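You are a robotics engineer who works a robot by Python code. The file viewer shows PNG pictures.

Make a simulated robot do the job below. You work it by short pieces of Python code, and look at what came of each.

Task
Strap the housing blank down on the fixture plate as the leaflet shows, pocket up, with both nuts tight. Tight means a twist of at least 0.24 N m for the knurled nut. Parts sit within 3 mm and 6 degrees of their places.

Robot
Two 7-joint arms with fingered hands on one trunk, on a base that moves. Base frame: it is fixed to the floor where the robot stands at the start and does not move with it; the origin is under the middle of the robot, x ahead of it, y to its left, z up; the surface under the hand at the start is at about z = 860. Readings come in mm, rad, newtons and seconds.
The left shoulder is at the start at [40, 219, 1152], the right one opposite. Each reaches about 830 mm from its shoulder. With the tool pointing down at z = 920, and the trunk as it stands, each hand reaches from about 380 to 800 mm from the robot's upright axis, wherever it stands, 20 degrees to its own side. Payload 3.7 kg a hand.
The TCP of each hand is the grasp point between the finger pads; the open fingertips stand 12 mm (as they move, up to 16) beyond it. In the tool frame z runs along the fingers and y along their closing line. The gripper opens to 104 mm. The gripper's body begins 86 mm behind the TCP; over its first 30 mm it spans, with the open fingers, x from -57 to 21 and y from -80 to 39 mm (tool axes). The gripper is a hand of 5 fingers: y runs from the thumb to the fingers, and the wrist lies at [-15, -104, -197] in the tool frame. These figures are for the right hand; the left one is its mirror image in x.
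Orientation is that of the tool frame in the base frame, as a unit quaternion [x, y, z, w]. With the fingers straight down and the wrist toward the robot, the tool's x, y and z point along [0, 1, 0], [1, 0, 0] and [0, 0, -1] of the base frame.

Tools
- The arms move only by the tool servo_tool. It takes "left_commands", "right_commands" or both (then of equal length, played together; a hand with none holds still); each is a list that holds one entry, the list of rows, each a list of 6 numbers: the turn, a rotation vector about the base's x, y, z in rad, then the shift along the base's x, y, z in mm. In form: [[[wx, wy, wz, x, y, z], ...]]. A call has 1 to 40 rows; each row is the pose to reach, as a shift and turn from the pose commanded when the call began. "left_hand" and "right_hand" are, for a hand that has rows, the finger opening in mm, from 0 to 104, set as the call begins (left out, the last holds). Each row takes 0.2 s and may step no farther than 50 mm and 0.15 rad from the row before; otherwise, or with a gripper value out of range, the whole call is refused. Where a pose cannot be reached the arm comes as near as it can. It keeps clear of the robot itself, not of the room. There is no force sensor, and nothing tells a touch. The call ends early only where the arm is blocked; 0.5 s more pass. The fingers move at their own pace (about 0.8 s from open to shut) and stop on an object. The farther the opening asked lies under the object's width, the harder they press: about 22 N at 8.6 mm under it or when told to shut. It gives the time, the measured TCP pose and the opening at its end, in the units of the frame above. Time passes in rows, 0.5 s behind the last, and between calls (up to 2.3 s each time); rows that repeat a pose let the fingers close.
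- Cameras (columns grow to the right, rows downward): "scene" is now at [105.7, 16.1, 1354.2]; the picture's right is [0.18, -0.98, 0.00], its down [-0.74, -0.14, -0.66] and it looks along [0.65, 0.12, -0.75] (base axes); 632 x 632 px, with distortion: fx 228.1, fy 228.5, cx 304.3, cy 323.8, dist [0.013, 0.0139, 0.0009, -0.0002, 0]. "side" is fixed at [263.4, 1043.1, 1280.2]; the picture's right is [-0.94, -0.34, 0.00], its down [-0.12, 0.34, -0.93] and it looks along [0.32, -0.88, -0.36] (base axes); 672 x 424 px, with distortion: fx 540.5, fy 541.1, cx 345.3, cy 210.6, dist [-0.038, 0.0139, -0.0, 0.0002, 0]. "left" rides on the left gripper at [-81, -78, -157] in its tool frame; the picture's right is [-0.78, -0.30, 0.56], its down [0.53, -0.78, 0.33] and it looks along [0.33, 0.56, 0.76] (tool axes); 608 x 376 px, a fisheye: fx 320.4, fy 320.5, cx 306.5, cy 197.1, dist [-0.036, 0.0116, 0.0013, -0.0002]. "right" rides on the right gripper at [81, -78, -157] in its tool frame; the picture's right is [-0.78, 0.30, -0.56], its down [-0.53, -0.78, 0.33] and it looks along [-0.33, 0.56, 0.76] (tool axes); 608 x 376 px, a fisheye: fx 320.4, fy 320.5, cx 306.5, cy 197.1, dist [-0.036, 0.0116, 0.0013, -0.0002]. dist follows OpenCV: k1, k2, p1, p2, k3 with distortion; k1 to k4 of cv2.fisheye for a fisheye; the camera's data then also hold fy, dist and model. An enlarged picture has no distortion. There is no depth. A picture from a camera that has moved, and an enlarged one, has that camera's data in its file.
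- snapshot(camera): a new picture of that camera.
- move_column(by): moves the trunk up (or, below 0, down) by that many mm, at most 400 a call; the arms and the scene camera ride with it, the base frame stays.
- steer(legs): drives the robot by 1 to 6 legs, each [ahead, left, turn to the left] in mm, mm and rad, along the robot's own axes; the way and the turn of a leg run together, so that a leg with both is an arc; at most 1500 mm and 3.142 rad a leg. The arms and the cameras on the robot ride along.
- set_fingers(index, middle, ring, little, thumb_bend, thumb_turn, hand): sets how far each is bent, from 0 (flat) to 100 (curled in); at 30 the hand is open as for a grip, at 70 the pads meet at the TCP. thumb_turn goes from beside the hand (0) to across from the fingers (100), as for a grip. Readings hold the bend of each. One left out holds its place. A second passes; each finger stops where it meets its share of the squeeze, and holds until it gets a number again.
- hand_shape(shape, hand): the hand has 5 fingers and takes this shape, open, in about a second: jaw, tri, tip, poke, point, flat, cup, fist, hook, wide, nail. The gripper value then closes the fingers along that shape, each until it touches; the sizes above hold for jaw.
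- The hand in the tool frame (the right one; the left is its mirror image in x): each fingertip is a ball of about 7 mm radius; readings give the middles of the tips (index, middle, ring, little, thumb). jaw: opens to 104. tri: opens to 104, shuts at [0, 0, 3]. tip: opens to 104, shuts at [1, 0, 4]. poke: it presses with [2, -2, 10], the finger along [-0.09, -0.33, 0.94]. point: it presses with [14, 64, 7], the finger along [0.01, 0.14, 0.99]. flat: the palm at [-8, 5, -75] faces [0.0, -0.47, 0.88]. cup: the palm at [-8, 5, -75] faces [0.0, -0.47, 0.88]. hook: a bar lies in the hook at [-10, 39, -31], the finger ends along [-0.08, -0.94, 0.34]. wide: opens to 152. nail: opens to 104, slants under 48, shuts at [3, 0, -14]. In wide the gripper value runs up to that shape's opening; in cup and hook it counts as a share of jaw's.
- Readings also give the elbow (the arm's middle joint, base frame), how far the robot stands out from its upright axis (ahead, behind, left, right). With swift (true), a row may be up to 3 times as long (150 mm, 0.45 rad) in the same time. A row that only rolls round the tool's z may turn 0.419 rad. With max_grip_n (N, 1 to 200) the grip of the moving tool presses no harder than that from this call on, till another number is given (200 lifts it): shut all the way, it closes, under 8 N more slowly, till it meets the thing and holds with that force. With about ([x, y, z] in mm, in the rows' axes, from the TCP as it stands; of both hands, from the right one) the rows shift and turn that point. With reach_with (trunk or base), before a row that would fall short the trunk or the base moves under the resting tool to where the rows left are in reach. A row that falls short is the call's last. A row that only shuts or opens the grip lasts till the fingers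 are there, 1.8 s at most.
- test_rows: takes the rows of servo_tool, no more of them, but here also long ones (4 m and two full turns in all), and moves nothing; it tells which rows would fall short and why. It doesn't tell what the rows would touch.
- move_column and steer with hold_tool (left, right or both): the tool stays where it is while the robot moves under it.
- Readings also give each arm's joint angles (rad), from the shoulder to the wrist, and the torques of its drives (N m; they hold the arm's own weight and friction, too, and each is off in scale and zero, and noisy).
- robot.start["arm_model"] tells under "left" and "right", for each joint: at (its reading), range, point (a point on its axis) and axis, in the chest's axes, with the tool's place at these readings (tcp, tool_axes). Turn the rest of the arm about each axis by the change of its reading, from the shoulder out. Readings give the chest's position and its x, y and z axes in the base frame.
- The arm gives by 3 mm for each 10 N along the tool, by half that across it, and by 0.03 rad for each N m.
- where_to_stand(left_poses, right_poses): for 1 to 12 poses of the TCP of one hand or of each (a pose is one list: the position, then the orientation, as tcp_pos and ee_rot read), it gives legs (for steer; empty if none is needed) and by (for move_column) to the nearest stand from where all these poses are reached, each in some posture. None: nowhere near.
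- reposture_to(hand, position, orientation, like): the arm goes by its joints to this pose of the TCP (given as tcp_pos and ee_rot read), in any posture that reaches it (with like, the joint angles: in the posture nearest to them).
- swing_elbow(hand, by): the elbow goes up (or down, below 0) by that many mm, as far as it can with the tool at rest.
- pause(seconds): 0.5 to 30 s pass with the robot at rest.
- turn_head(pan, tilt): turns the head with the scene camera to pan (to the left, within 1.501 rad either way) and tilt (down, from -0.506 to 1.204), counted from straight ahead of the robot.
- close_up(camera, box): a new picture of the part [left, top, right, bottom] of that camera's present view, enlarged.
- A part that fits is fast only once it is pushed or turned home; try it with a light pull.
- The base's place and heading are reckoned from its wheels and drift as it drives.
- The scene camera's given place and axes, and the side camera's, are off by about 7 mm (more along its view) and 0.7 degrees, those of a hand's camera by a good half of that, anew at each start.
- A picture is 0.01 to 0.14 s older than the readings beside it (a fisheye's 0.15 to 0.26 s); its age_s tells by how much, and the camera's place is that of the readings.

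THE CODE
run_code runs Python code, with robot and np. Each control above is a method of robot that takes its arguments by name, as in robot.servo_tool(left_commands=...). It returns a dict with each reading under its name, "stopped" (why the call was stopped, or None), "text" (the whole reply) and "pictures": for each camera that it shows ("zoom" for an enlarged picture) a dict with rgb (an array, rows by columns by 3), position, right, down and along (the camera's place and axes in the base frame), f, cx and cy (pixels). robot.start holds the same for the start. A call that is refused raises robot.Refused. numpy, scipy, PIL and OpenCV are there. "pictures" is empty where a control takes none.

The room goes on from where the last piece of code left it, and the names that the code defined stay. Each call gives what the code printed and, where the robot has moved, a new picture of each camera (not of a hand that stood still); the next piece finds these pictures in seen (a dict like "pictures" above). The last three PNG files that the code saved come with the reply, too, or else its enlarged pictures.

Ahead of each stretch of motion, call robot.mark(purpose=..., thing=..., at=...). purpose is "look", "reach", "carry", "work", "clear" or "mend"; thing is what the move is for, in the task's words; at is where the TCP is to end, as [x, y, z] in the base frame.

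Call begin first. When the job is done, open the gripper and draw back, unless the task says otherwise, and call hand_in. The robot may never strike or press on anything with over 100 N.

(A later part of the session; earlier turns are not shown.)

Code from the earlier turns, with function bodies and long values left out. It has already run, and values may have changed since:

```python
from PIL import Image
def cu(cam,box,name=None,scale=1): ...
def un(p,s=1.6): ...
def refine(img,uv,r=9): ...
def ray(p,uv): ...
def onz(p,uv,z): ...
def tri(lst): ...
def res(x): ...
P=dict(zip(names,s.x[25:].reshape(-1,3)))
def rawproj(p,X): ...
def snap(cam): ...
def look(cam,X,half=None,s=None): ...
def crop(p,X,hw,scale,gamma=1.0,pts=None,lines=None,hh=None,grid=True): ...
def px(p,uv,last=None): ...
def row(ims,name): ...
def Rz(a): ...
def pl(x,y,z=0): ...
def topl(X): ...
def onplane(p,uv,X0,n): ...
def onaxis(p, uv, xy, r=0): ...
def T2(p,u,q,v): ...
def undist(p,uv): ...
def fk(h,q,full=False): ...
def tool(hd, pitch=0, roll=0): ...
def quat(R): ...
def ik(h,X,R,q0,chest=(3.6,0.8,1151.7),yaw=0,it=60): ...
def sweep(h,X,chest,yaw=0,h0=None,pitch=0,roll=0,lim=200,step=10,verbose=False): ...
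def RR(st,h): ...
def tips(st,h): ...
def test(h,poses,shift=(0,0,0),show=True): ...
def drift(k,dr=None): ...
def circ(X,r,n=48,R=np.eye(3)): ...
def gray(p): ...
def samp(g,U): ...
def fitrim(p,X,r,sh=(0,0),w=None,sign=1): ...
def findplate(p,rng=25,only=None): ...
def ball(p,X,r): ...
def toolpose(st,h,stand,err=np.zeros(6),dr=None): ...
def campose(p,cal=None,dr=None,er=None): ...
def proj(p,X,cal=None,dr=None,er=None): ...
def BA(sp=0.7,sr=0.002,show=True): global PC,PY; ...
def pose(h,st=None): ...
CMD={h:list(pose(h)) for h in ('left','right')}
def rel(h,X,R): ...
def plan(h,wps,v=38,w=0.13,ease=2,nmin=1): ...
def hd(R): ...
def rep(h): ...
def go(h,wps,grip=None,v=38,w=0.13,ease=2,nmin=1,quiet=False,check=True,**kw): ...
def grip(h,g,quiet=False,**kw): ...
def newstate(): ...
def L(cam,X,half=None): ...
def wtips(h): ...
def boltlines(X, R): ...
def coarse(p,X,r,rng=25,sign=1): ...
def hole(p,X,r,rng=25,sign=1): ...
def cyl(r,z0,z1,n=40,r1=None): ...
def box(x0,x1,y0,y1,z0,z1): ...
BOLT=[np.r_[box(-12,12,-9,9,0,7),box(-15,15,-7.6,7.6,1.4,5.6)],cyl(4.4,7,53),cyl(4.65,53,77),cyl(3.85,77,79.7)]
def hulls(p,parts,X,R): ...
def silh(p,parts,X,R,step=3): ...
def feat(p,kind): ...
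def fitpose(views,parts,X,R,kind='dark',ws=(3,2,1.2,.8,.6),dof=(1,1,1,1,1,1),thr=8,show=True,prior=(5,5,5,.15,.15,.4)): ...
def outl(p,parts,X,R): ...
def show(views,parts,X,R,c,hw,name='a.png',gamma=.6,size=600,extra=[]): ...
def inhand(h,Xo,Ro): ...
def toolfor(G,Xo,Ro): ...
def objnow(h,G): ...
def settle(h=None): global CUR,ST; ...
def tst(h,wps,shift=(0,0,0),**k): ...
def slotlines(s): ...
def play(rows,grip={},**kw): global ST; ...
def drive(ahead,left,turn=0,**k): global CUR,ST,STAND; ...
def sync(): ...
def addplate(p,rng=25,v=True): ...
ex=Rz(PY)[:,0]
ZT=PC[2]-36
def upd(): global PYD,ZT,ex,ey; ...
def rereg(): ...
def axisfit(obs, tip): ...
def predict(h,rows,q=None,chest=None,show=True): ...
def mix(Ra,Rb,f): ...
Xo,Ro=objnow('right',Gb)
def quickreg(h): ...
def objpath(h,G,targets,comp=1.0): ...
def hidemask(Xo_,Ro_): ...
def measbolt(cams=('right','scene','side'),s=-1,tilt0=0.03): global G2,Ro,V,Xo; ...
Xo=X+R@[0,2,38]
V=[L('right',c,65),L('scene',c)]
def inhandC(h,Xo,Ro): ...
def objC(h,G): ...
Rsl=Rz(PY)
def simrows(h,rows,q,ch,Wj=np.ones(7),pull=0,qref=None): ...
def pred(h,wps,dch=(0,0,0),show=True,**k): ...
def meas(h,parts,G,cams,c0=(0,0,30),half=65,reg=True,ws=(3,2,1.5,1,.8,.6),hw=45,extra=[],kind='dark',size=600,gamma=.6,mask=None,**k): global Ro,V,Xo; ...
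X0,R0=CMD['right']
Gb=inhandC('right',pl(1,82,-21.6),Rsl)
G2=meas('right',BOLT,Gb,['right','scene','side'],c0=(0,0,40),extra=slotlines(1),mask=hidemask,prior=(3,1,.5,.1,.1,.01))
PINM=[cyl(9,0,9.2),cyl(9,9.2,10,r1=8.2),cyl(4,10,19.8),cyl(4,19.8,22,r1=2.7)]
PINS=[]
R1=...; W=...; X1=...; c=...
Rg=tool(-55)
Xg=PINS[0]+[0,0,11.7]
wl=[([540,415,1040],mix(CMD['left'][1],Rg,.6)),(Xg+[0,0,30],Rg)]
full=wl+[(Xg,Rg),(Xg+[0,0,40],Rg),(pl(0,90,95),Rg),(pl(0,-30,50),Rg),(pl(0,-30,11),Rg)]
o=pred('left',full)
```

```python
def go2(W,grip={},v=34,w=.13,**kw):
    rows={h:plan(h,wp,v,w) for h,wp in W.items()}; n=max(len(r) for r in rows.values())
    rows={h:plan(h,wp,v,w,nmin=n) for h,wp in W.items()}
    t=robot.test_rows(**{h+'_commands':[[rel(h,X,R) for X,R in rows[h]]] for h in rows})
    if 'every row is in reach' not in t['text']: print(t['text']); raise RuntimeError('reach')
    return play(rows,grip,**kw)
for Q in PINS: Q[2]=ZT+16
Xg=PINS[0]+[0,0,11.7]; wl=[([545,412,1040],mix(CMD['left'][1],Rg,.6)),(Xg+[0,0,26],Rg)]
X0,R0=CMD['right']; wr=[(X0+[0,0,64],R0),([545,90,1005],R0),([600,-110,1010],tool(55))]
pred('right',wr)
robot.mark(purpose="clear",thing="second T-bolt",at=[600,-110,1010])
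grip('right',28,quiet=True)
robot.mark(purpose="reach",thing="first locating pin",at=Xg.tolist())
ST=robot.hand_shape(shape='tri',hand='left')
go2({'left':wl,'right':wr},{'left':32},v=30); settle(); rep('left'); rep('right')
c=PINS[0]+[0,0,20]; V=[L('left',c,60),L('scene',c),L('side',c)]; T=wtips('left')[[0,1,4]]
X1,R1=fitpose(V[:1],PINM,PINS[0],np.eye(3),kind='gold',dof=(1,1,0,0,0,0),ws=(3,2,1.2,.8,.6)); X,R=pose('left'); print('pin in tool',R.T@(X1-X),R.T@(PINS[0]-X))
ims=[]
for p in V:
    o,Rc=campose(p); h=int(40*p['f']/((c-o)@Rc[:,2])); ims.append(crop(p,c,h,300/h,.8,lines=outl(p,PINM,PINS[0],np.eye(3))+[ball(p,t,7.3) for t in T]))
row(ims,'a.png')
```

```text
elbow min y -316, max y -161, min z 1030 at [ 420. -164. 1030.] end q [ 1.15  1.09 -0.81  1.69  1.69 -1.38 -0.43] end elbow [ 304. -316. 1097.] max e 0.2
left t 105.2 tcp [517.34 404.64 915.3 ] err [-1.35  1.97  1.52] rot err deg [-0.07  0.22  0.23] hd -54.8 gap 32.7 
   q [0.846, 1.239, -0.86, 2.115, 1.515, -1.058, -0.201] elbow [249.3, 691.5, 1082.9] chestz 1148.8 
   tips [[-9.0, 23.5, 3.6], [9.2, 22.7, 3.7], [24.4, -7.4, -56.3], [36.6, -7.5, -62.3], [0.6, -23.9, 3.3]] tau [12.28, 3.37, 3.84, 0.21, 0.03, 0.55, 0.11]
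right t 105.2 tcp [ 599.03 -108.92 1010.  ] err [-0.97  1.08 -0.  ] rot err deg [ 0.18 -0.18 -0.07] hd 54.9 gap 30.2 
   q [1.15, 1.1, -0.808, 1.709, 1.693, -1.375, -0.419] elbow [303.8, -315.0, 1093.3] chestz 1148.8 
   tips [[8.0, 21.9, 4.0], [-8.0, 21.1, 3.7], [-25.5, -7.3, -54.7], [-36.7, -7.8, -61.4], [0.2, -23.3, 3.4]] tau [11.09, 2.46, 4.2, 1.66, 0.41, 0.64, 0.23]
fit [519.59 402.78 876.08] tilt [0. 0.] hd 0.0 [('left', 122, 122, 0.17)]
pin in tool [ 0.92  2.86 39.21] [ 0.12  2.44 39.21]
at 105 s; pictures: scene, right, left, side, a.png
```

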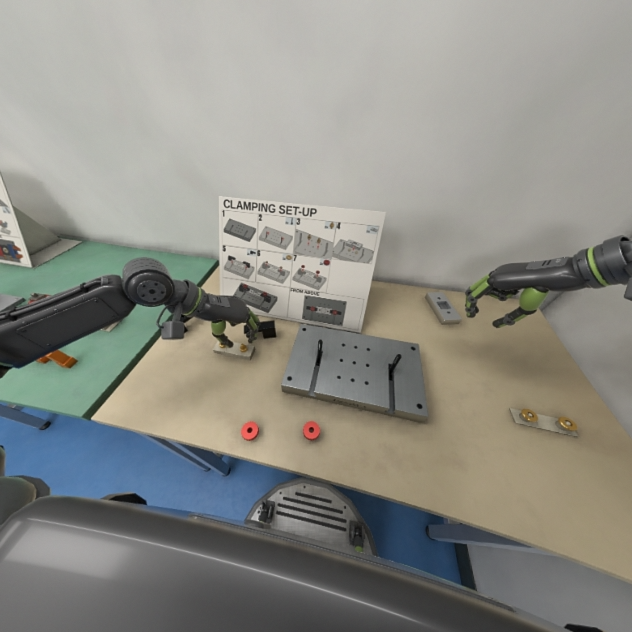

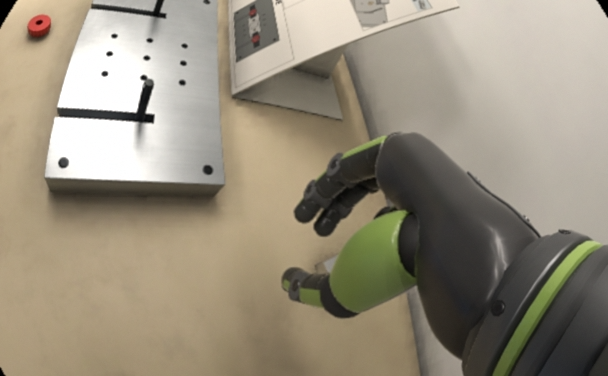

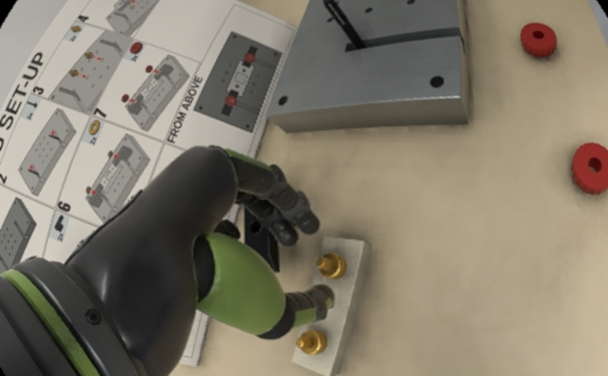

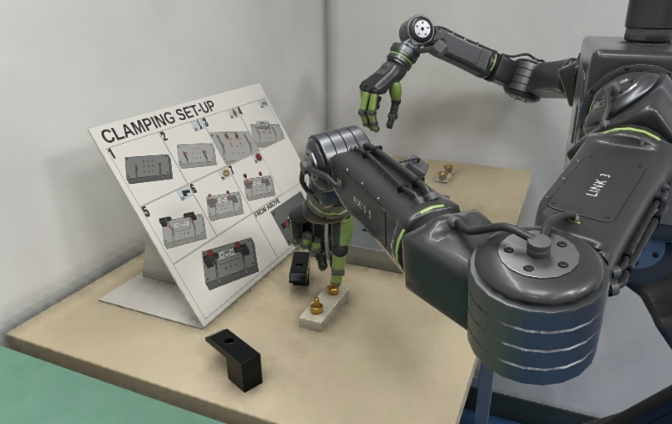

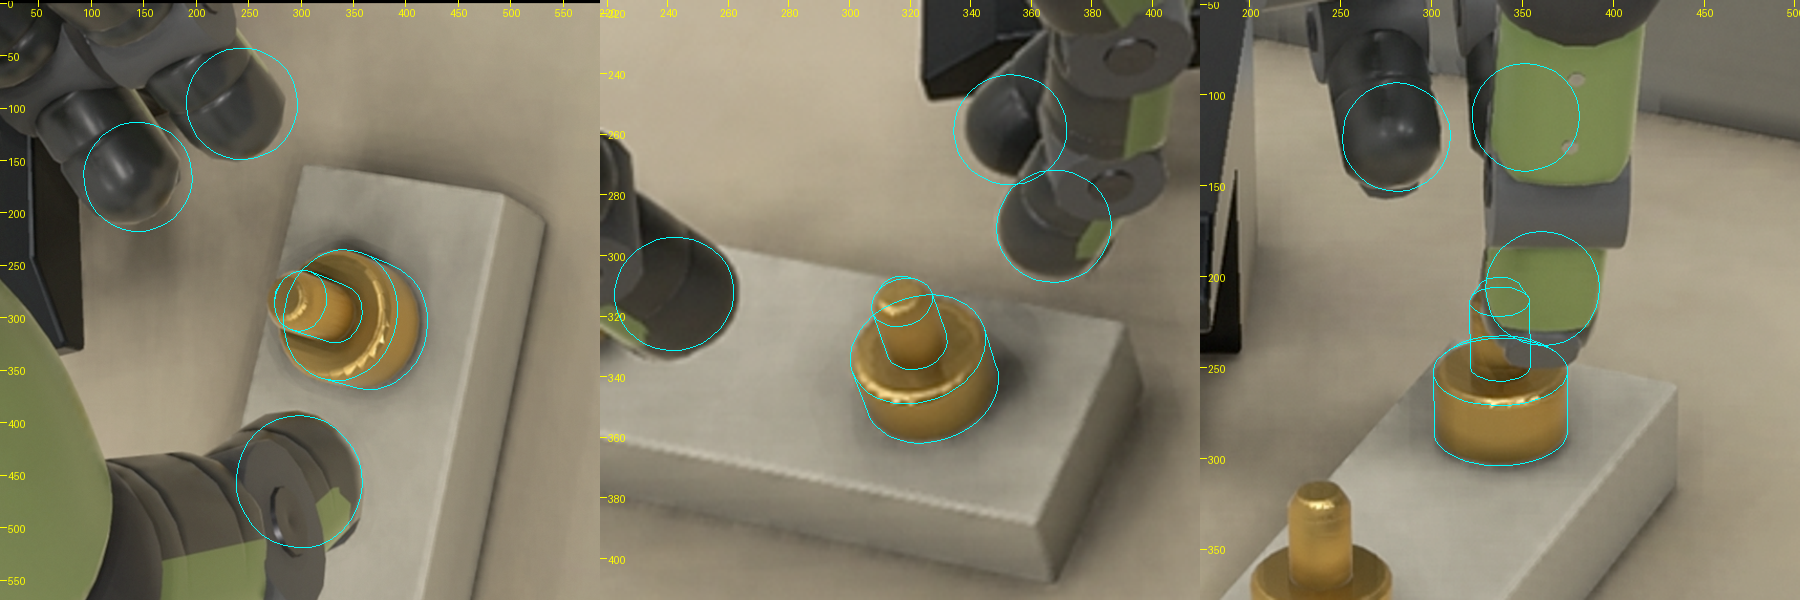

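```python
X0,R0=CMD['left']
go('left',[(X0+R0@[.2,1.3,14],R0),(X0+R0@[.2,1.3,26.8],R0)],v=9,ease=1)
grip('left',0,max_grip_n=4)
Gp=inhandC('left',PINS[0],np.eye(3))
go('left',[(CMD['left'][0]+[0,0,24],None)],v=7,ease=1,quiet=True); settle(); rep('left')
G2=meas('left',PINM,Gp,['left','scene','side'],c0=(0,0,4),half=45,hw=26,kind='gold',gamma=.8,dof=(1,1,1,1,1,0))
```

```text
left t 106.3 tcp [518.53 401.04 889.  ] err [-1.07 -0.68  2.02] rot err deg [-0.25  0.04  0.12] hd -54.9 gap 32.7 
   q [0.794, 1.225, -0.89, 2.1, 1.463, -1.0, -0.215] elbow [247.4, 689.0, 1070.8] chestz 1148.8 
   tips [[-9.0, 23.5, 3.6], [9.2, 22.7, 3.7], [24.4, -7.4, -56.3], [36.6, -7.5, -62.3], [0.6, -23.9, 3.3]] tau [11.46, 4.53, 3.69, 0.75, -0.06, 0.6, 0.12]
left t 108.0 tcp [518.13 401.54 889.2 ] err [-1.47 -0.18  2.22] rot err deg [-0.14  0.07  0.12] hd -54.9 gap 12.7 
   q [0.794, 1.225, -0.888, 2.1, 1.463, -1.002, -0.215] elbow [247.4, 689.0, 1070.8] chestz 1148.8 
   tips [[-8.9, 13.5, 5.1], [9.0, 13.4, 4.0], [25.5, -7.4, -60.0], [36.0, -7.8, -65.9], [0.4, -14.0, 3.0]] tau [11.59, 3.65, 3.89, 0.42, -0.04, 0.7, 0.09]
left t 109.9 tcp [518.53 403.14 912.3 ] err [-1.07  1.42  1.32] rot err deg [-0.25  0.04  0.12] hd -54.9 gap 12.7 
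   q [0.838, 1.23, -0.86, 2.115, 1.501, -1.056, -0.197] elbow [251.1, 694.0, 1076.6] chestz 1148.8 
   tips [[-8.9, 13.5, 5.1], [9.4, 13.1, 2.8], [25.0, -6.3, -62.4], [36.6, -7.3, -67.7], [0.4, -14.0, 3.0]] tau [11.85, 3.79, 3.84, 0.36, 0.01, 0.58, 0.08]
 reg left 1 [-0.18  0.28 -0.49] [ 0.03  0.02 -0.  ] rms 0.3
 reg scene 13 [ 0.02  0.02 -0.02] [0. 0. 0.] rms 0.0
fit [519.06 401.05 899.57] tilt [ 0.95 -1.5 ] hd -0.0 [('left', 88, 120, 0.19), ('scene', 101, 119, 0.15), ('side', 48, 107, 0.15)]
in plate [ -9.5  270.25   3.49] slip [-0.63  1.54  0.51] [1.77 0.08 0.04]
at 110 s; pictures: scene, left, side, a.png
```

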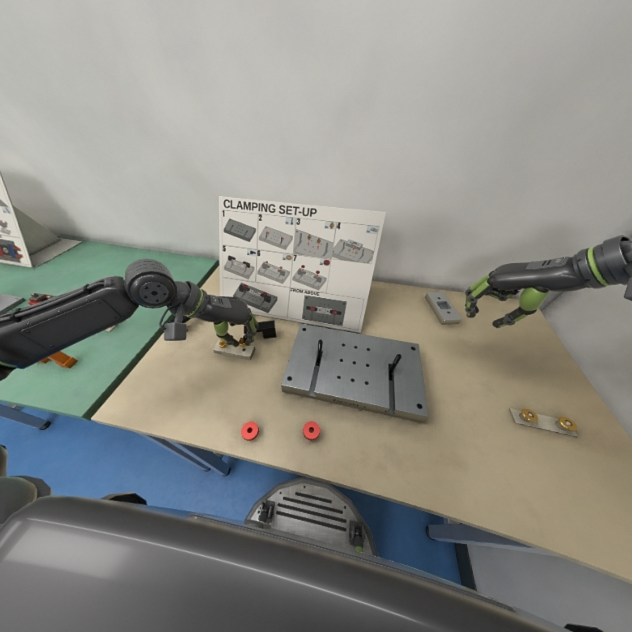

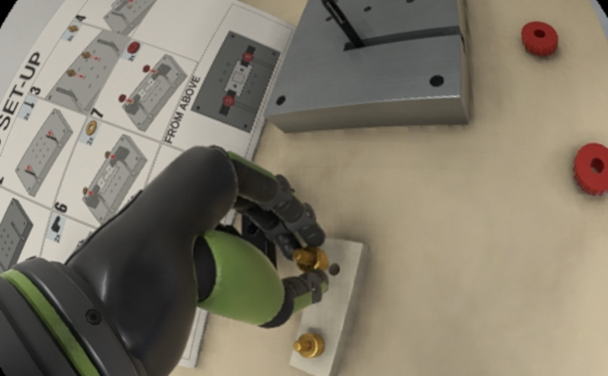

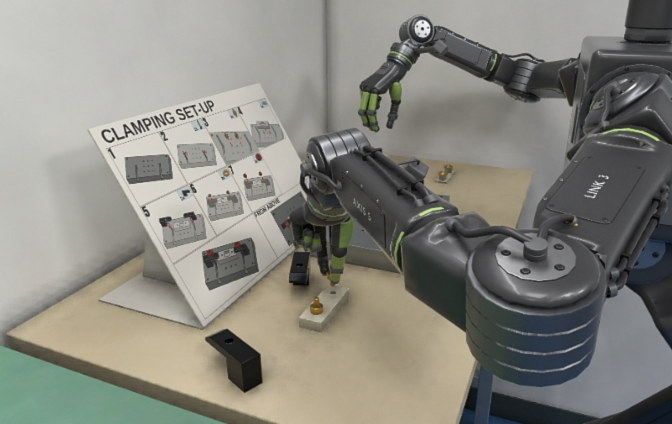

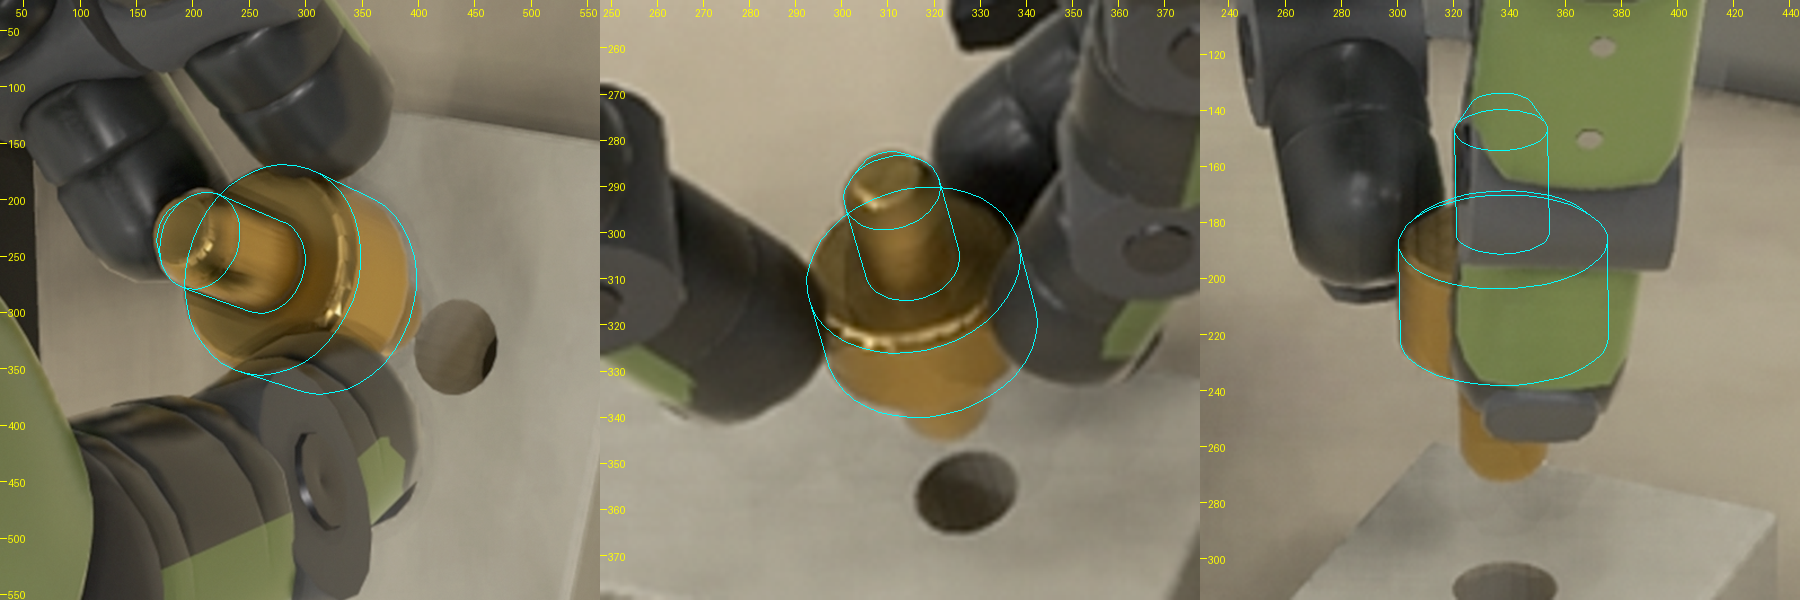

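```python
PINM=PINM[:4]+[cyl(3.8,-10.3,0),cyl(2.8,-12,-10.3,r1=3.8)]
Xo,Ro=fitpose(V,PINM,Xo,Ro,kind='gold',dof=(1,1,1,1,1,0),ws=(1,.8,.6)); Gp=inhandC('left',Xo,Ro)
Xt,Rt=toolfor(Gp,pl(0,-30,18),np.eye(3)); X0,R0=CMD['left']
robot.mark(purpose="carry",thing="first locating pin",at=(Xt-[0,0,18]).tolist())
wps=[([516,365,975],R0),([512,230,1002],Rt),(Xt+[0,28,52],Rt),(Xt,Rt)]; pred('left',wps)
go('left',wps,v=28,quiet=True); settle(); rep('left')
quickreg('right')
G2=meas('left',PINM,Gp,['left','scene','right','side'],c0=(0,0,-2),half=45,hw=28,kind='gold',gamma=.8,dof=(1,1,1,1,1,0),size=450,extra=[circ(pl(0,-30),4.4)])
```

```text
fit [519.14 401.17 899.6 ] tilt [ 0.27 -2.12] hd -0.0 [('left', 101, 128, 0.18), ('scene', 120, 131, 0.17), ('side', 62, 127, 0.15)]
 elbow min y 479, max y 686, min z 1026 at [ 432.  479. 1026.] end q [ 1.13  0.33 -1.2   1.97  0.92 -1.32  0.54] end elbow [ 432.  479. 1026.] max e 0.2
left t 114.6 tcp [515.2  102.24 927.  ] err [-1.42  0.6   1.56] rot err deg [-0.09  0.06 -0.01] hd -55.0 gap 12.3 
   q [1.129, 0.333, -1.201, 1.995, 0.916, -1.328, 0.552] elbow [434.5, 484.6, 1024.3] chestz 1148.4 
   tips [[-9.9, 12.1, 3.8], [9.1, 11.9, 3.1], [25.0, -6.3, -62.4], [36.6, -7.3, -67.7], [0.4, -14.0, 3.0]] tau [18.03, -1.07, 3.9, 1.0, -0.73, 0.51, 0.1]
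 reg right 12 [ 0.43  0.26 -0.93] [ 0.05 -0.03  0.02] rms 2.8
 reg scene 10 [0.05 0.02 0.  ] [ 0. -0.  0.] rms 0.0
 reg left 9 [ 0.43 -0.01  0.2 ] [-0.   -0.02 -0.03] rms 0.2
 reg scene 10 [0.05 0.02 0.  ] [ 0. -0.  0.] rms 0.0
fit [516.19 101.73 913.39] tilt [-1.71  1.47] hd 0.0 [('left', 105, 127, 0.14), ('scene', 0, 134, None), ('right', 70, 148, 0.27), ('side', 0, 124, None)]
in plate [ -0.07 -28.95  17.3 ] slip [ 0.59 -0.9   0.66] [-2.18  0.56  0.07]
at 115 s; pictures: scene, left, side, a.png
```

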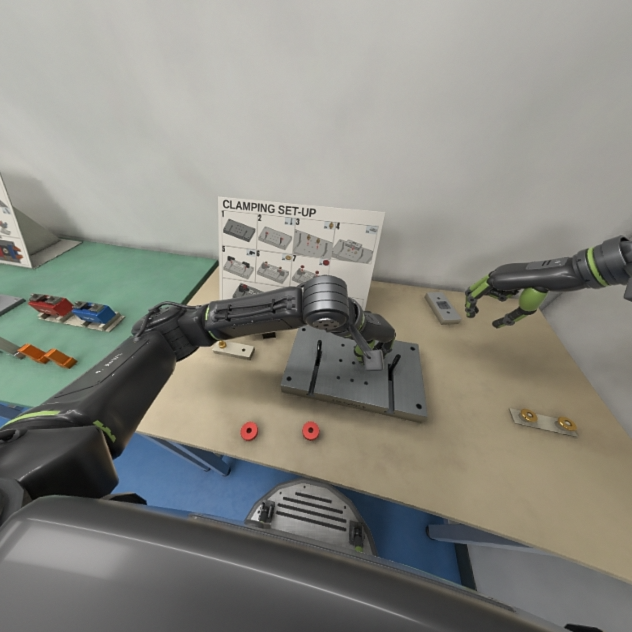

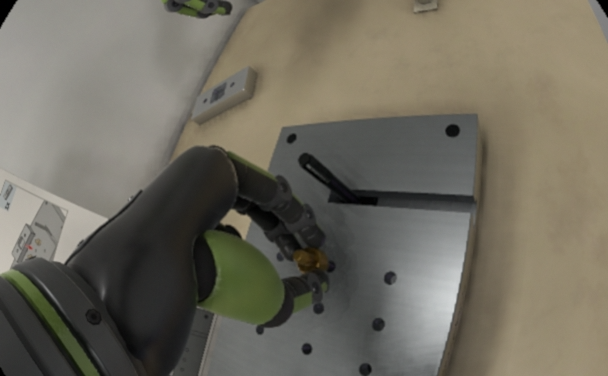

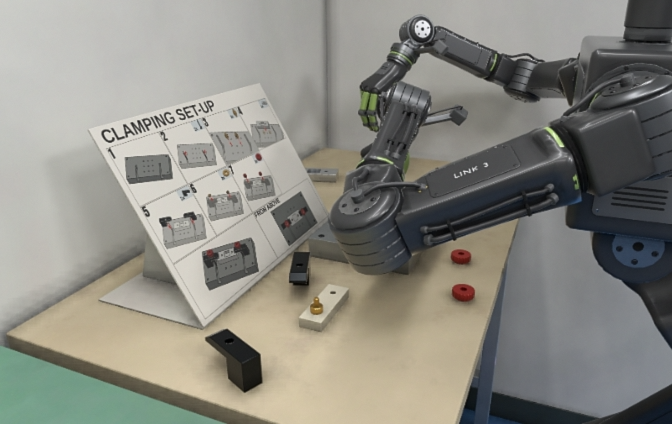

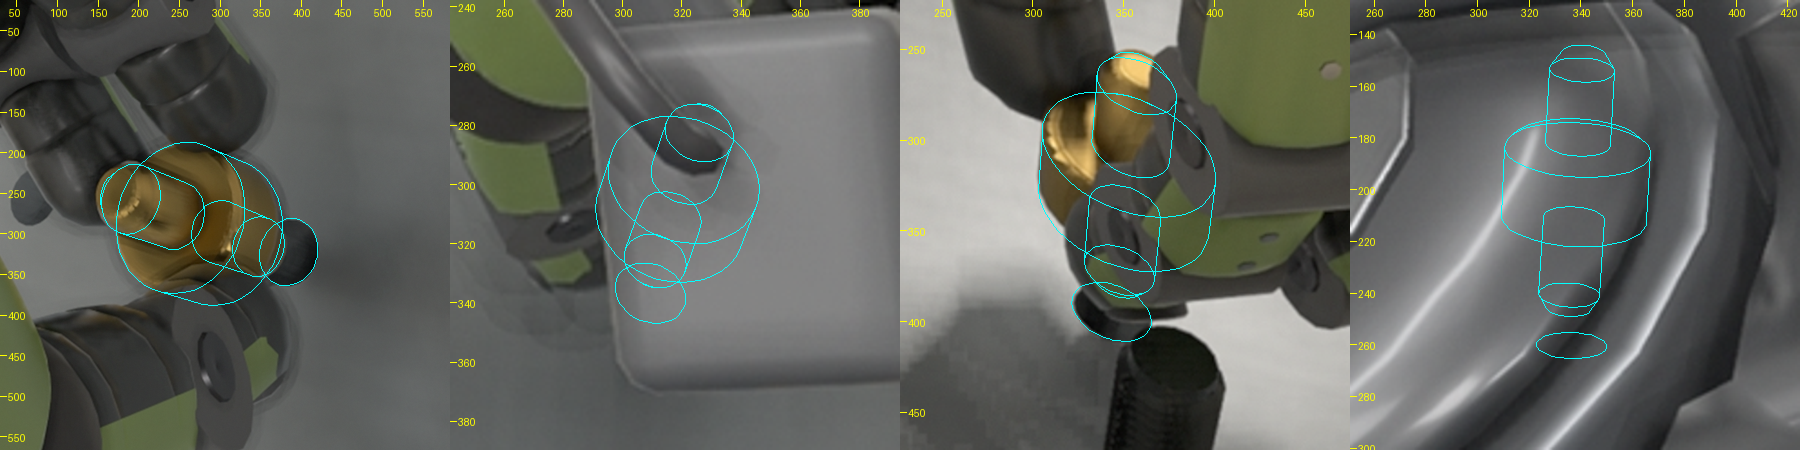

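```python
Gp=(G2[0],mix(Gp[1],G2[1],.6))
go('left',[toolfor(Gp,pl(0,-30,z),np.eye(3)) for z in (14.5,0.3)],v=3.5,w=.03,ease=1,quiet=True); settle(); rep('left')
G2=meas('left',PINM[:4],Gp,['left','right'],c0=(0,0,8),half=45,hw=28,kind='gold',gamma=.8,dof=(1,1,1,1,1,0),size=700,extra=[circ(pl(0,-30),9)])
```

```text
left t 116.5 tcp [514.6  101.64 910.1 ] err [-2.27  1.24  1.68] rot err deg [0.02 0.07 0.07] hd -54.9 gap 12.2 
   q [1.11, 0.326, -1.22, 1.967, 0.909, -1.318, 0.538] elbow [432.4, 480.9, 1016.9] chestz 1148.4 
   tips [[-8.6, 13.2, 3.4], [9.1, 11.9, 3.1], [25.0, -6.3, -62.4], [36.6, -7.3, -67.7], [0.4, -14.0, 3.0]] tau [18.04, -1.13, 3.86, 1.06, -0.71, 0.43, 0.1]
 reg left 8 [ 0.27 -0.23 -0.94] [-0.06 -0.01 -0.05] rms 0.4
 reg scene 10 [ 0.03 -0.04  0.02] [-0. -0. -0.] rms 0.0
fit [516.06 101.5  898.32] tilt [0.12 0.25] hd 0.0 [('left', 98, 119, 0.33), ('right', 62, 130, 0.14)]
in plate [ -0.19 -29.17   2.24] slip [ 0.3  -0.75 -1.95] [-0.13 -0.24 -0.  ]
at 117 s; pictures: scene, left, side, a.png
```

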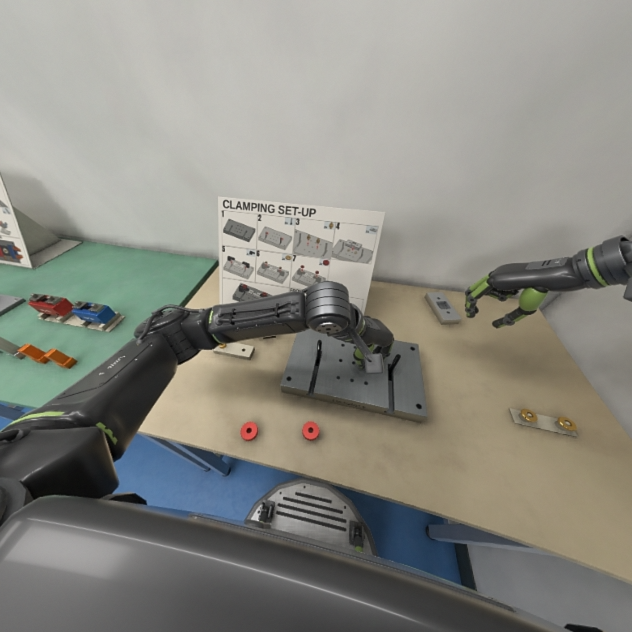

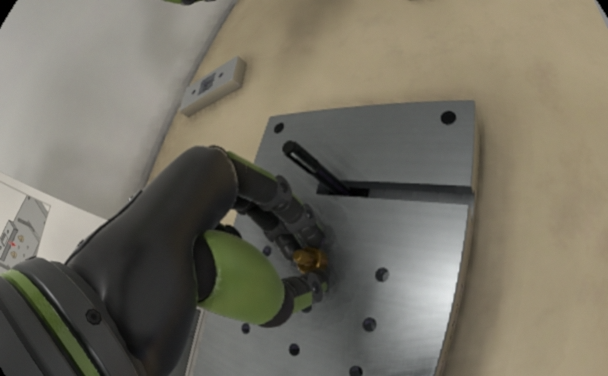

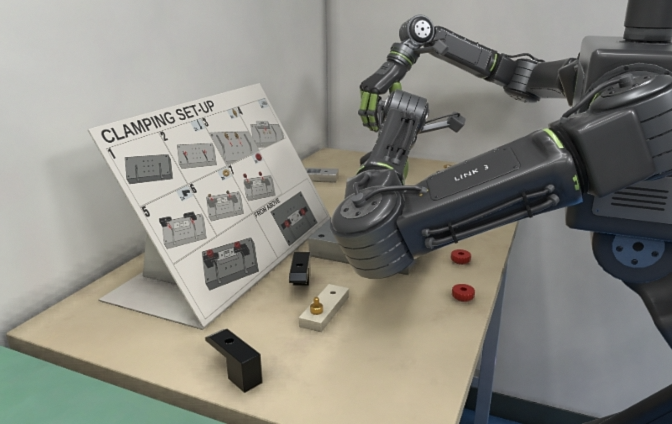

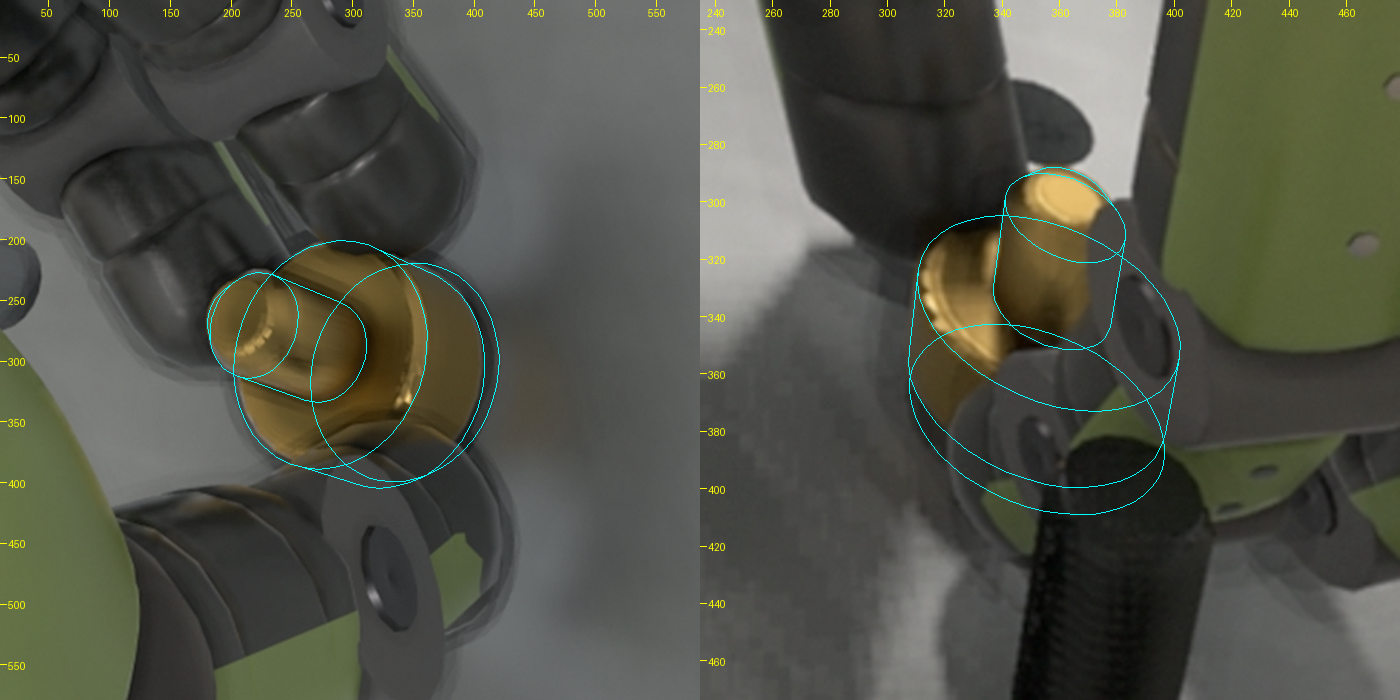

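```python
X0,R0=CMD['left']; Rg=tool(-55); Xg=PINS[1]+[0,0,11.0]-Rg@[0,.6,0]
robot.mark(purpose="clear",thing="first locating pin",at=(X0+[0,0,40]).tolist())
grip('left',32,quiet=True)
robot.mark(purpose="reach",thing="second locating pin",at=Xg.tolist())
wps=[(X0+[0,0,45],R0),([512,200,990],Rg),([518,400,960],Rg),(Xg+[0,0,24],Rg)]
go('left',wps,v=32,quiet=True); settle(); rep('left')
quickreg('right')
c=pl(0,-30,10); W=[L('scene',c),L('right',c,40)]
X1,R1=fitpose(W,PINM[:4],pl(0,-30,0),np.eye(3),kind='gold',dof=(1,1,1,0,0,0),ws=(2,1.2,.8,.6)); print('pin1',topl(X1)); show(W,PINM[:4],pl(0,-30,0),np.eye(3),c,20,'b.png',.8,500)
c=PINS[1]+[0,0,20]; V=[L('left',c,60),L('scene',c),L('side',c)]; T=wtips('left')[[0,1,4]]
X1,R1=fitpose(V[:1],PINM[:4],PINS[1],np.eye(3),kind='gold',dof=(1,1,0,0,0,0),ws=(3,2,1.2,.8,.6)); X,R=pose('left'); print('pin in tool',R.T@(X1-X),R.T@(PINS[1]-X))
ims=[]
for p in V:
    o,Rc=campose(p); h=int(40*p['f']/((c-o)@Rc[:,2])); ims.append(crop(p,c,h,300/h,.8,lines=outl(p,PINM[:4],PINS[1],np.eye(3))+[ball(p,t,7.3) for t in T]))
row(ims,'a.png')
```

```text
left t 122.1 tcp [517.78 463.64 912.2 ] err [-2.84  4.52  1.12] rot err deg [-0.18 -0.18  0.12] hd -54.9 gap 30.5 
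   q [0.756, 1.374, -0.803, 2.025, 1.689, -0.998, -0.445] elbow [215.9, 707.6, 1106.1] chestz 1150.9 
   tips [[-9.1, 21.9, 4.2], [8.4, 23.3, 3.7], [24.1, -7.4, -55.5], [36.0, -8.1, -62.0], [0.7, -24.5, 3.1]] tau [11.01, 4.99, 3.95, 0.21, 0.16, 0.46, 0.12]
 reg right 14 [-2.01 -0.95 -0.63] [-0.09  0.09 -0.03] rms 0.6
 reg scene 12 [ 0.04  0.02 -0.04] [ 0.  0. -0.] rms 0.1
fit [516.11 101.14 895.66] tilt [0. 0.] hd 0.0 [('scene', 121, 121, 0.19), ('right', 115, 130, 0.2)]
pin1 [ -0.12 -29.53  -0.43]
fit [521.18 459.2  876.08] tilt [0. 0.] hd 0.0 [('left', 118, 118, 0.17)]
pin in tool [ 0.2   5.42 36.14] [-0.3   5.78 36.14]
at 122 s; pictures: scene, left, side, b.png, a.png
```

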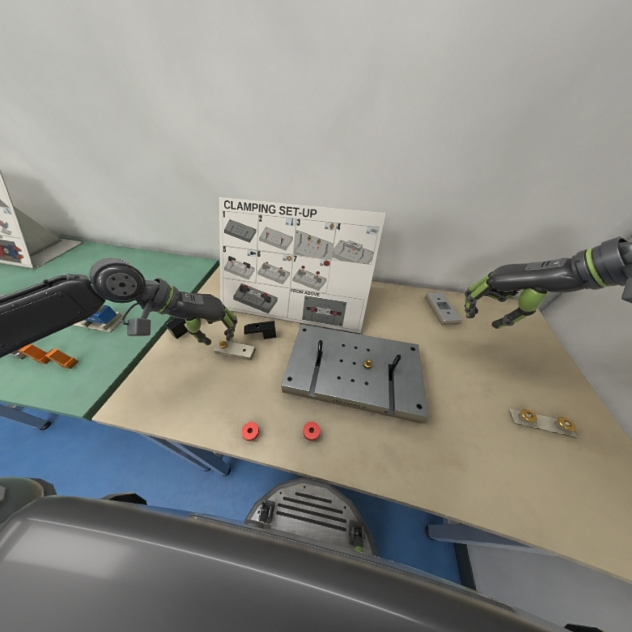

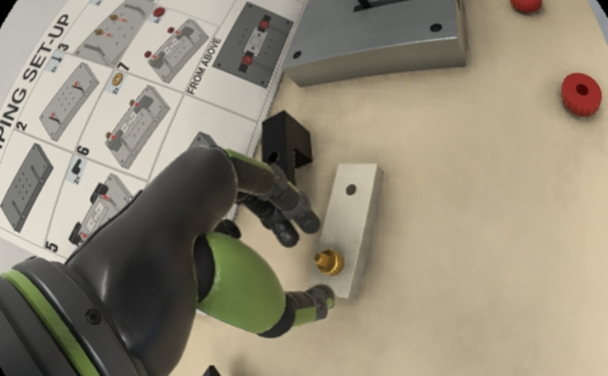

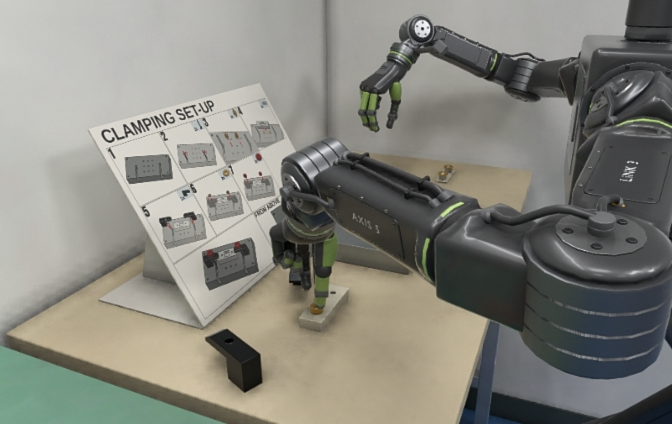

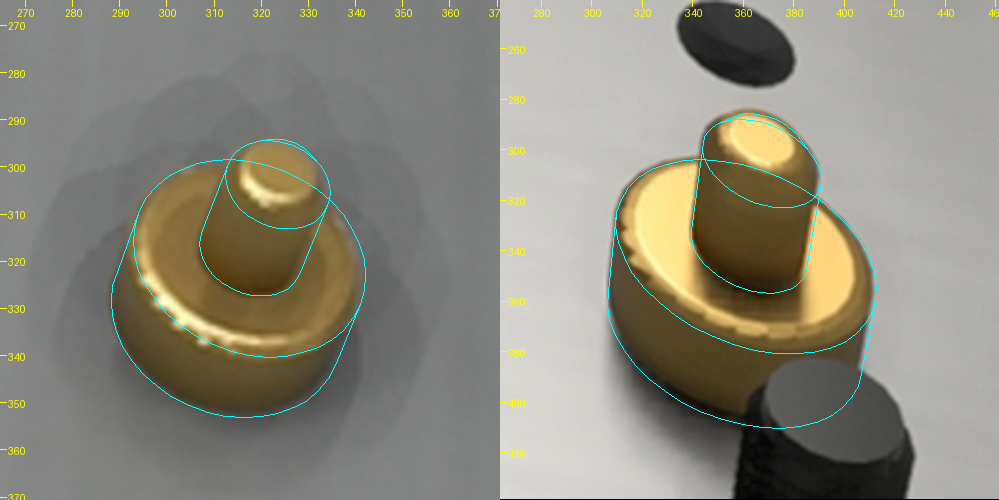

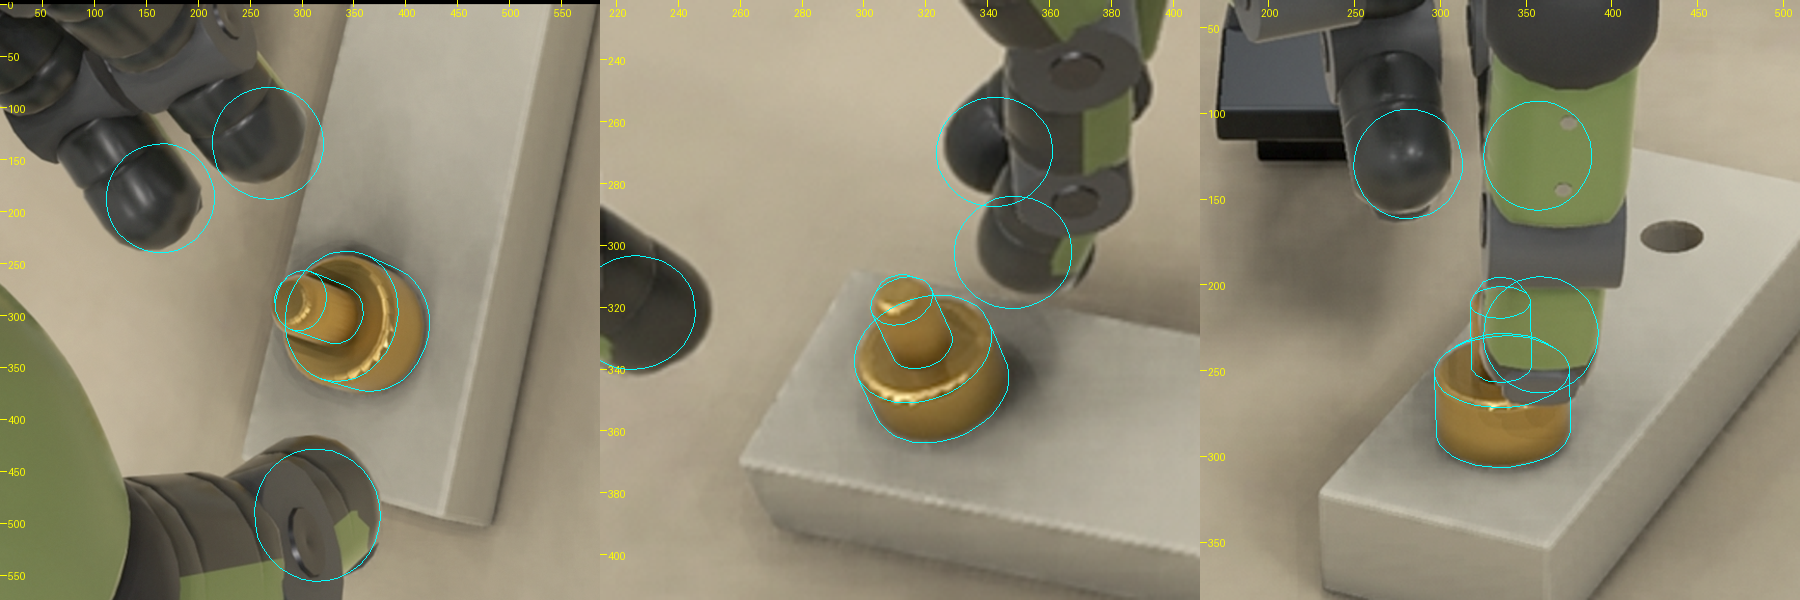

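```python
X0,R0=CMD['left']
go('left',[(X0+R0@[.2,3.0,12],R0),(X0+R0@[.2,3.0,23.8],R0)],v=8,ease=1,quiet=True); settle(); rep('left')
c=PINS[1]+[0,0,12]; V=[L('left',c,60),L('scene',c),L('side',c)]; T=wtips('left')[[0,1,4]]
X1,R1=fitpose(V[:1],PINM[:4],PINS[1],np.eye(3),kind='gold',dof=(1,1,0,0,0,0),ws=(3,2,1.2,.8,.6)); X,R=pose('left'); print('pin in tool',R.T@(X1-X),R.T@(PINS[1]-X))
ims=[]
for p in V:
    o,Rc=campose(p); h=int(40*p['f']/((c-o)@Rc[:,2])); ims.append(crop(p,c,h,300/h,.8,lines=outl(p,PINM[:4],PINS[1],np.eye(3))+[ball(p,t,7.3) for t in T]))
row(ims,'a.png')
```

```text
left t 124.6 tcp [520.88 457.94 888.1 ] err [-1.63  1.16  0.82] rot err deg [-0.18 -0.18  0.12] hd -54.9 gap 30.5 
   q [0.716, 1.346, -0.829, 2.011, 1.639, -0.949, -0.449] elbow [220.4, 703.5, 1092.6] chestz 1150.9 
   tips [[-9.1, 21.9, 4.2], [8.4, 23.3, 3.7], [24.1, -7.4, -55.5], [36.0, -8.1, -62.0], [0.7, -24.5, 3.1]] tau [10.86, 4.99, 3.97, 0.26, 0.25, 0.52, 0.09]
fit [521.76 458.34 876.08] tilt [0. 0.] hd 0.0 [('left', 103, 118, 0.15)]
pin in tool [ 0.94  0.13 12.02] [ 0.46 -0.56 12.01]
at 125 s; pictures: scene, left, side, a.png
```

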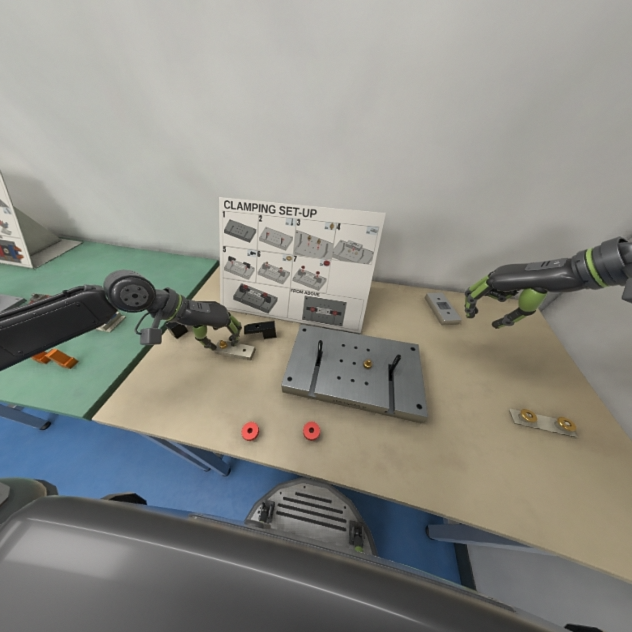

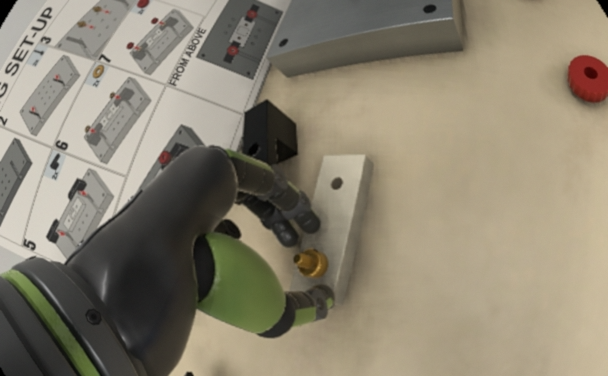

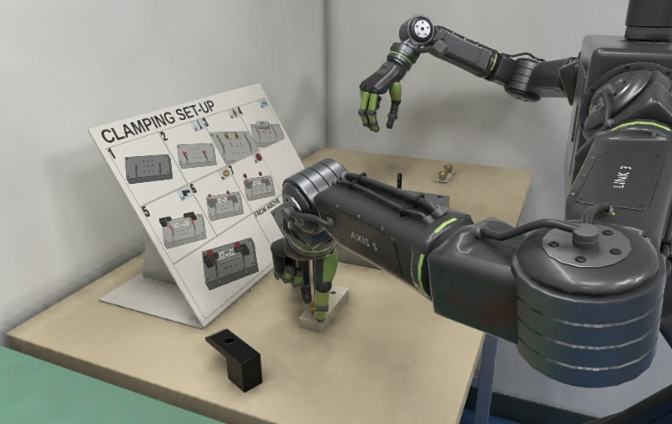

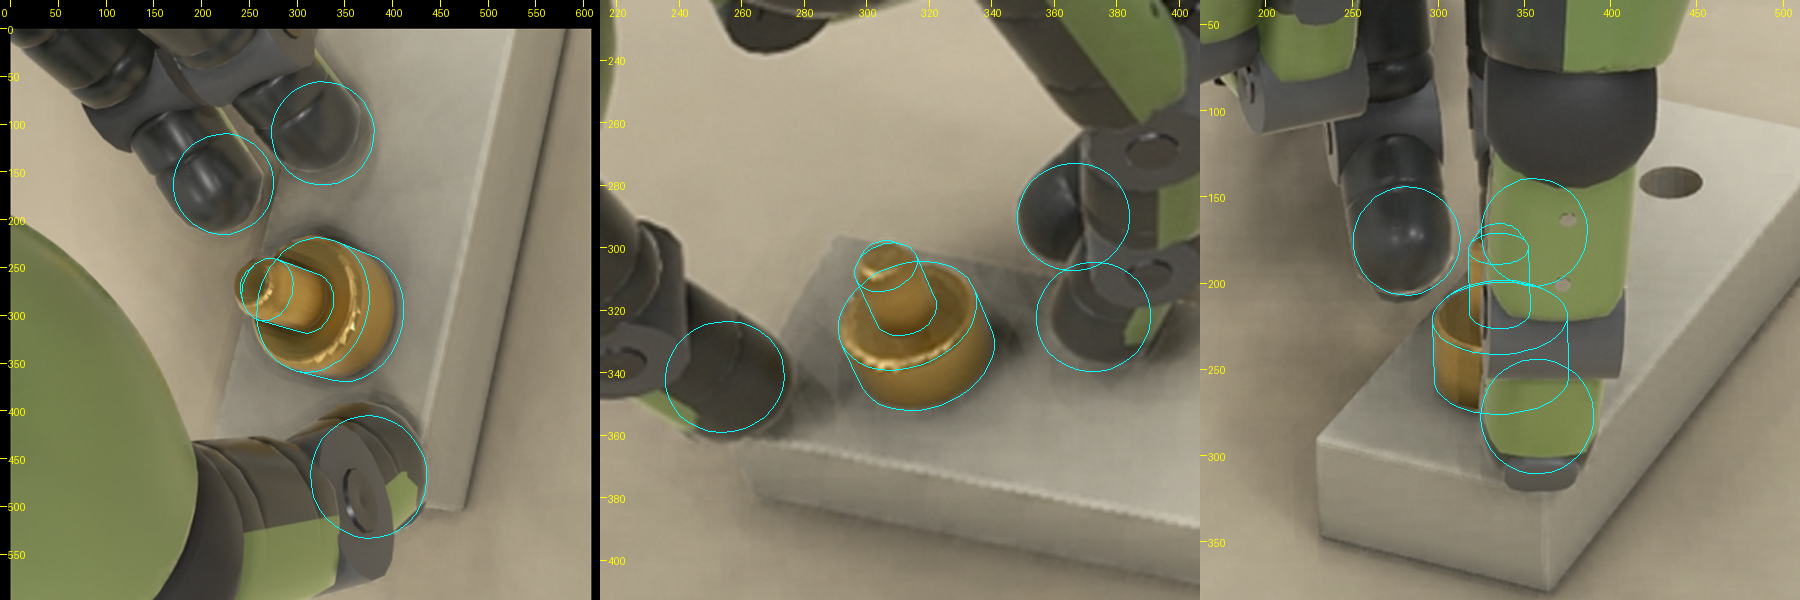

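```python
grip('left',0,max_grip_n=4,quiet=True)
Gp=inhandC('left',PINS[1],np.eye(3))
go('left',[(CMD['left'][0]+[0,0,22],None)],v=8,ease=1,quiet=True); settle(); rep('left')
Gp=meas('left',PINM,Gp,['left','scene','side'],c0=(0,0,4),half=45,hw=26,kind='gold',gamma=.8,dof=(1,1,1,1,1,0))
Image.open('a.png').save('b.png')
ok=np.linalg.norm(Gp[0][:2])<5 and Gp[1][2,2]<-.99
if ok:
    Gp=(Gp[0],mix(tool(-55).T,Gp[1],.5))
    Xt,Rt=toolfor(Gp,pl(0,30,18),np.eye(3)); X0,R0=CMD['left']
    robot.mark(purpose="carry",thing="second locating pin",at=(Xt-[0,0,18]).tolist())
    wps=[([518,410,975],R0),([516,260,1003],Rt),(Xt+[0,14,58],Rt),(Xt,Rt)]; pred('left',wps)
    go('left',wps,v=28,quiet=True); settle(); rep('left')
    quickreg('right')
    G2=meas('left',PINM,Gp,['left','scene','right'],c0=(0,0,-2),half=45,hw=28,kind='gold',gamma=.8,dof=(1,1,1,1,1,0),size=600,extra=[circ(pl(0,30),4.4)])
```

```text
left t 127.7 tcp [520.08 458.74 911.2 ] err [-2.43  1.97  1.92] rot err deg [-0.18 -0.18  0.12] hd -54.9 gap 8.7 
   q [0.756, 1.353, -0.799, 2.025, 1.669, -1.005, -0.428] elbow [218.7, 705.4, 1098.1] chestz 1150.9 
   tips [[-10.2, 11.1, 3.8], [9.4, 12.5, 4.5], [25.1, -5.1, -61.9], [37.4, -6.2, -67.1], [-0.5, -14.1, 3.5]] tau [10.66, 4.76, 3.95, 0.2, 0.23, 0.55, 0.1]
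 reg left 1 [-0.29 -0.93  0.55] [-0.05 -0.01 -0.05] rms 0.6
 reg scene 12 [ 0.04 -0.   -0.04] [-0.  0. -0.] rms 0.1
fit [522.11 458.19 898.52] tilt [ 1.95 -1.43] hd 0.0 [('left', 104, 132, 0.11), ('scene', 115, 133, 0.24), ('side', 63, 127, 0.27)]
in plate [ -8.79 327.46   2.43] slip [ 0.69  1.01 -0.43] [ 2.29 -0.78  0.02]
 elbow min y 526, max y 699, min z 1024 at [ 411.  527. 1024.] end q [ 1.08  0.49 -1.14  2.07  0.97 -1.33  0.45] end elbow [ 411.  527. 1024.] max e 0.2
left t 132.4 tcp [515.04 161.64 927.4 ] err [-3.85  2.3   2.53] rot err deg [-0.11 -0.24  0.11] hd -54.9 gap 9.9 
   q [1.114, 0.506, -1.159, 2.101, 0.979, -1.323, 0.487] elbow [411.3, 536.2, 1031.5] chestz 1147.5 
   tips [[-8.9, 10.5, 4.0], [8.0, 11.4, 3.8], [25.1, -5.1, -61.9], [36.0, -7.5, -67.6], [-1.6, -14.0, 2.8]] tau [17.1, -0.58, 3.72, 0.86, -0.71, 0.52, 0.1]
 reg right 14 [ 0.19  0.19 -0.24] [-0.06 -0.02 -0.05] rms 0.2
 reg scene 9 [ 0.07 -0.02 -0.07] [-0.   -0.   -0.01] rms 0.2
 reg left 10 [ 0.58 -0.58 -0.65] [-0.06  0.03 -0.07] rms 0.4
 reg scene 9 [ 0.07 -0.02 -0.07] [-0.   -0.   -0.01] rms 0.2
fit [517.39 162.42 913.92] tilt [-0.51 -0.51] hd 0.0 [('left', 92, 128, 0.27), ('scene', 57, 134, 0.16), ('right', 62, 152, 0.2)]
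in plate [-1.36 31.75 17.84] slip [-0.02 -2.22  0.11] [0.12 0.7  0.  ]
at 132 s; pictures: scene, left, side, b.png, a.png
```

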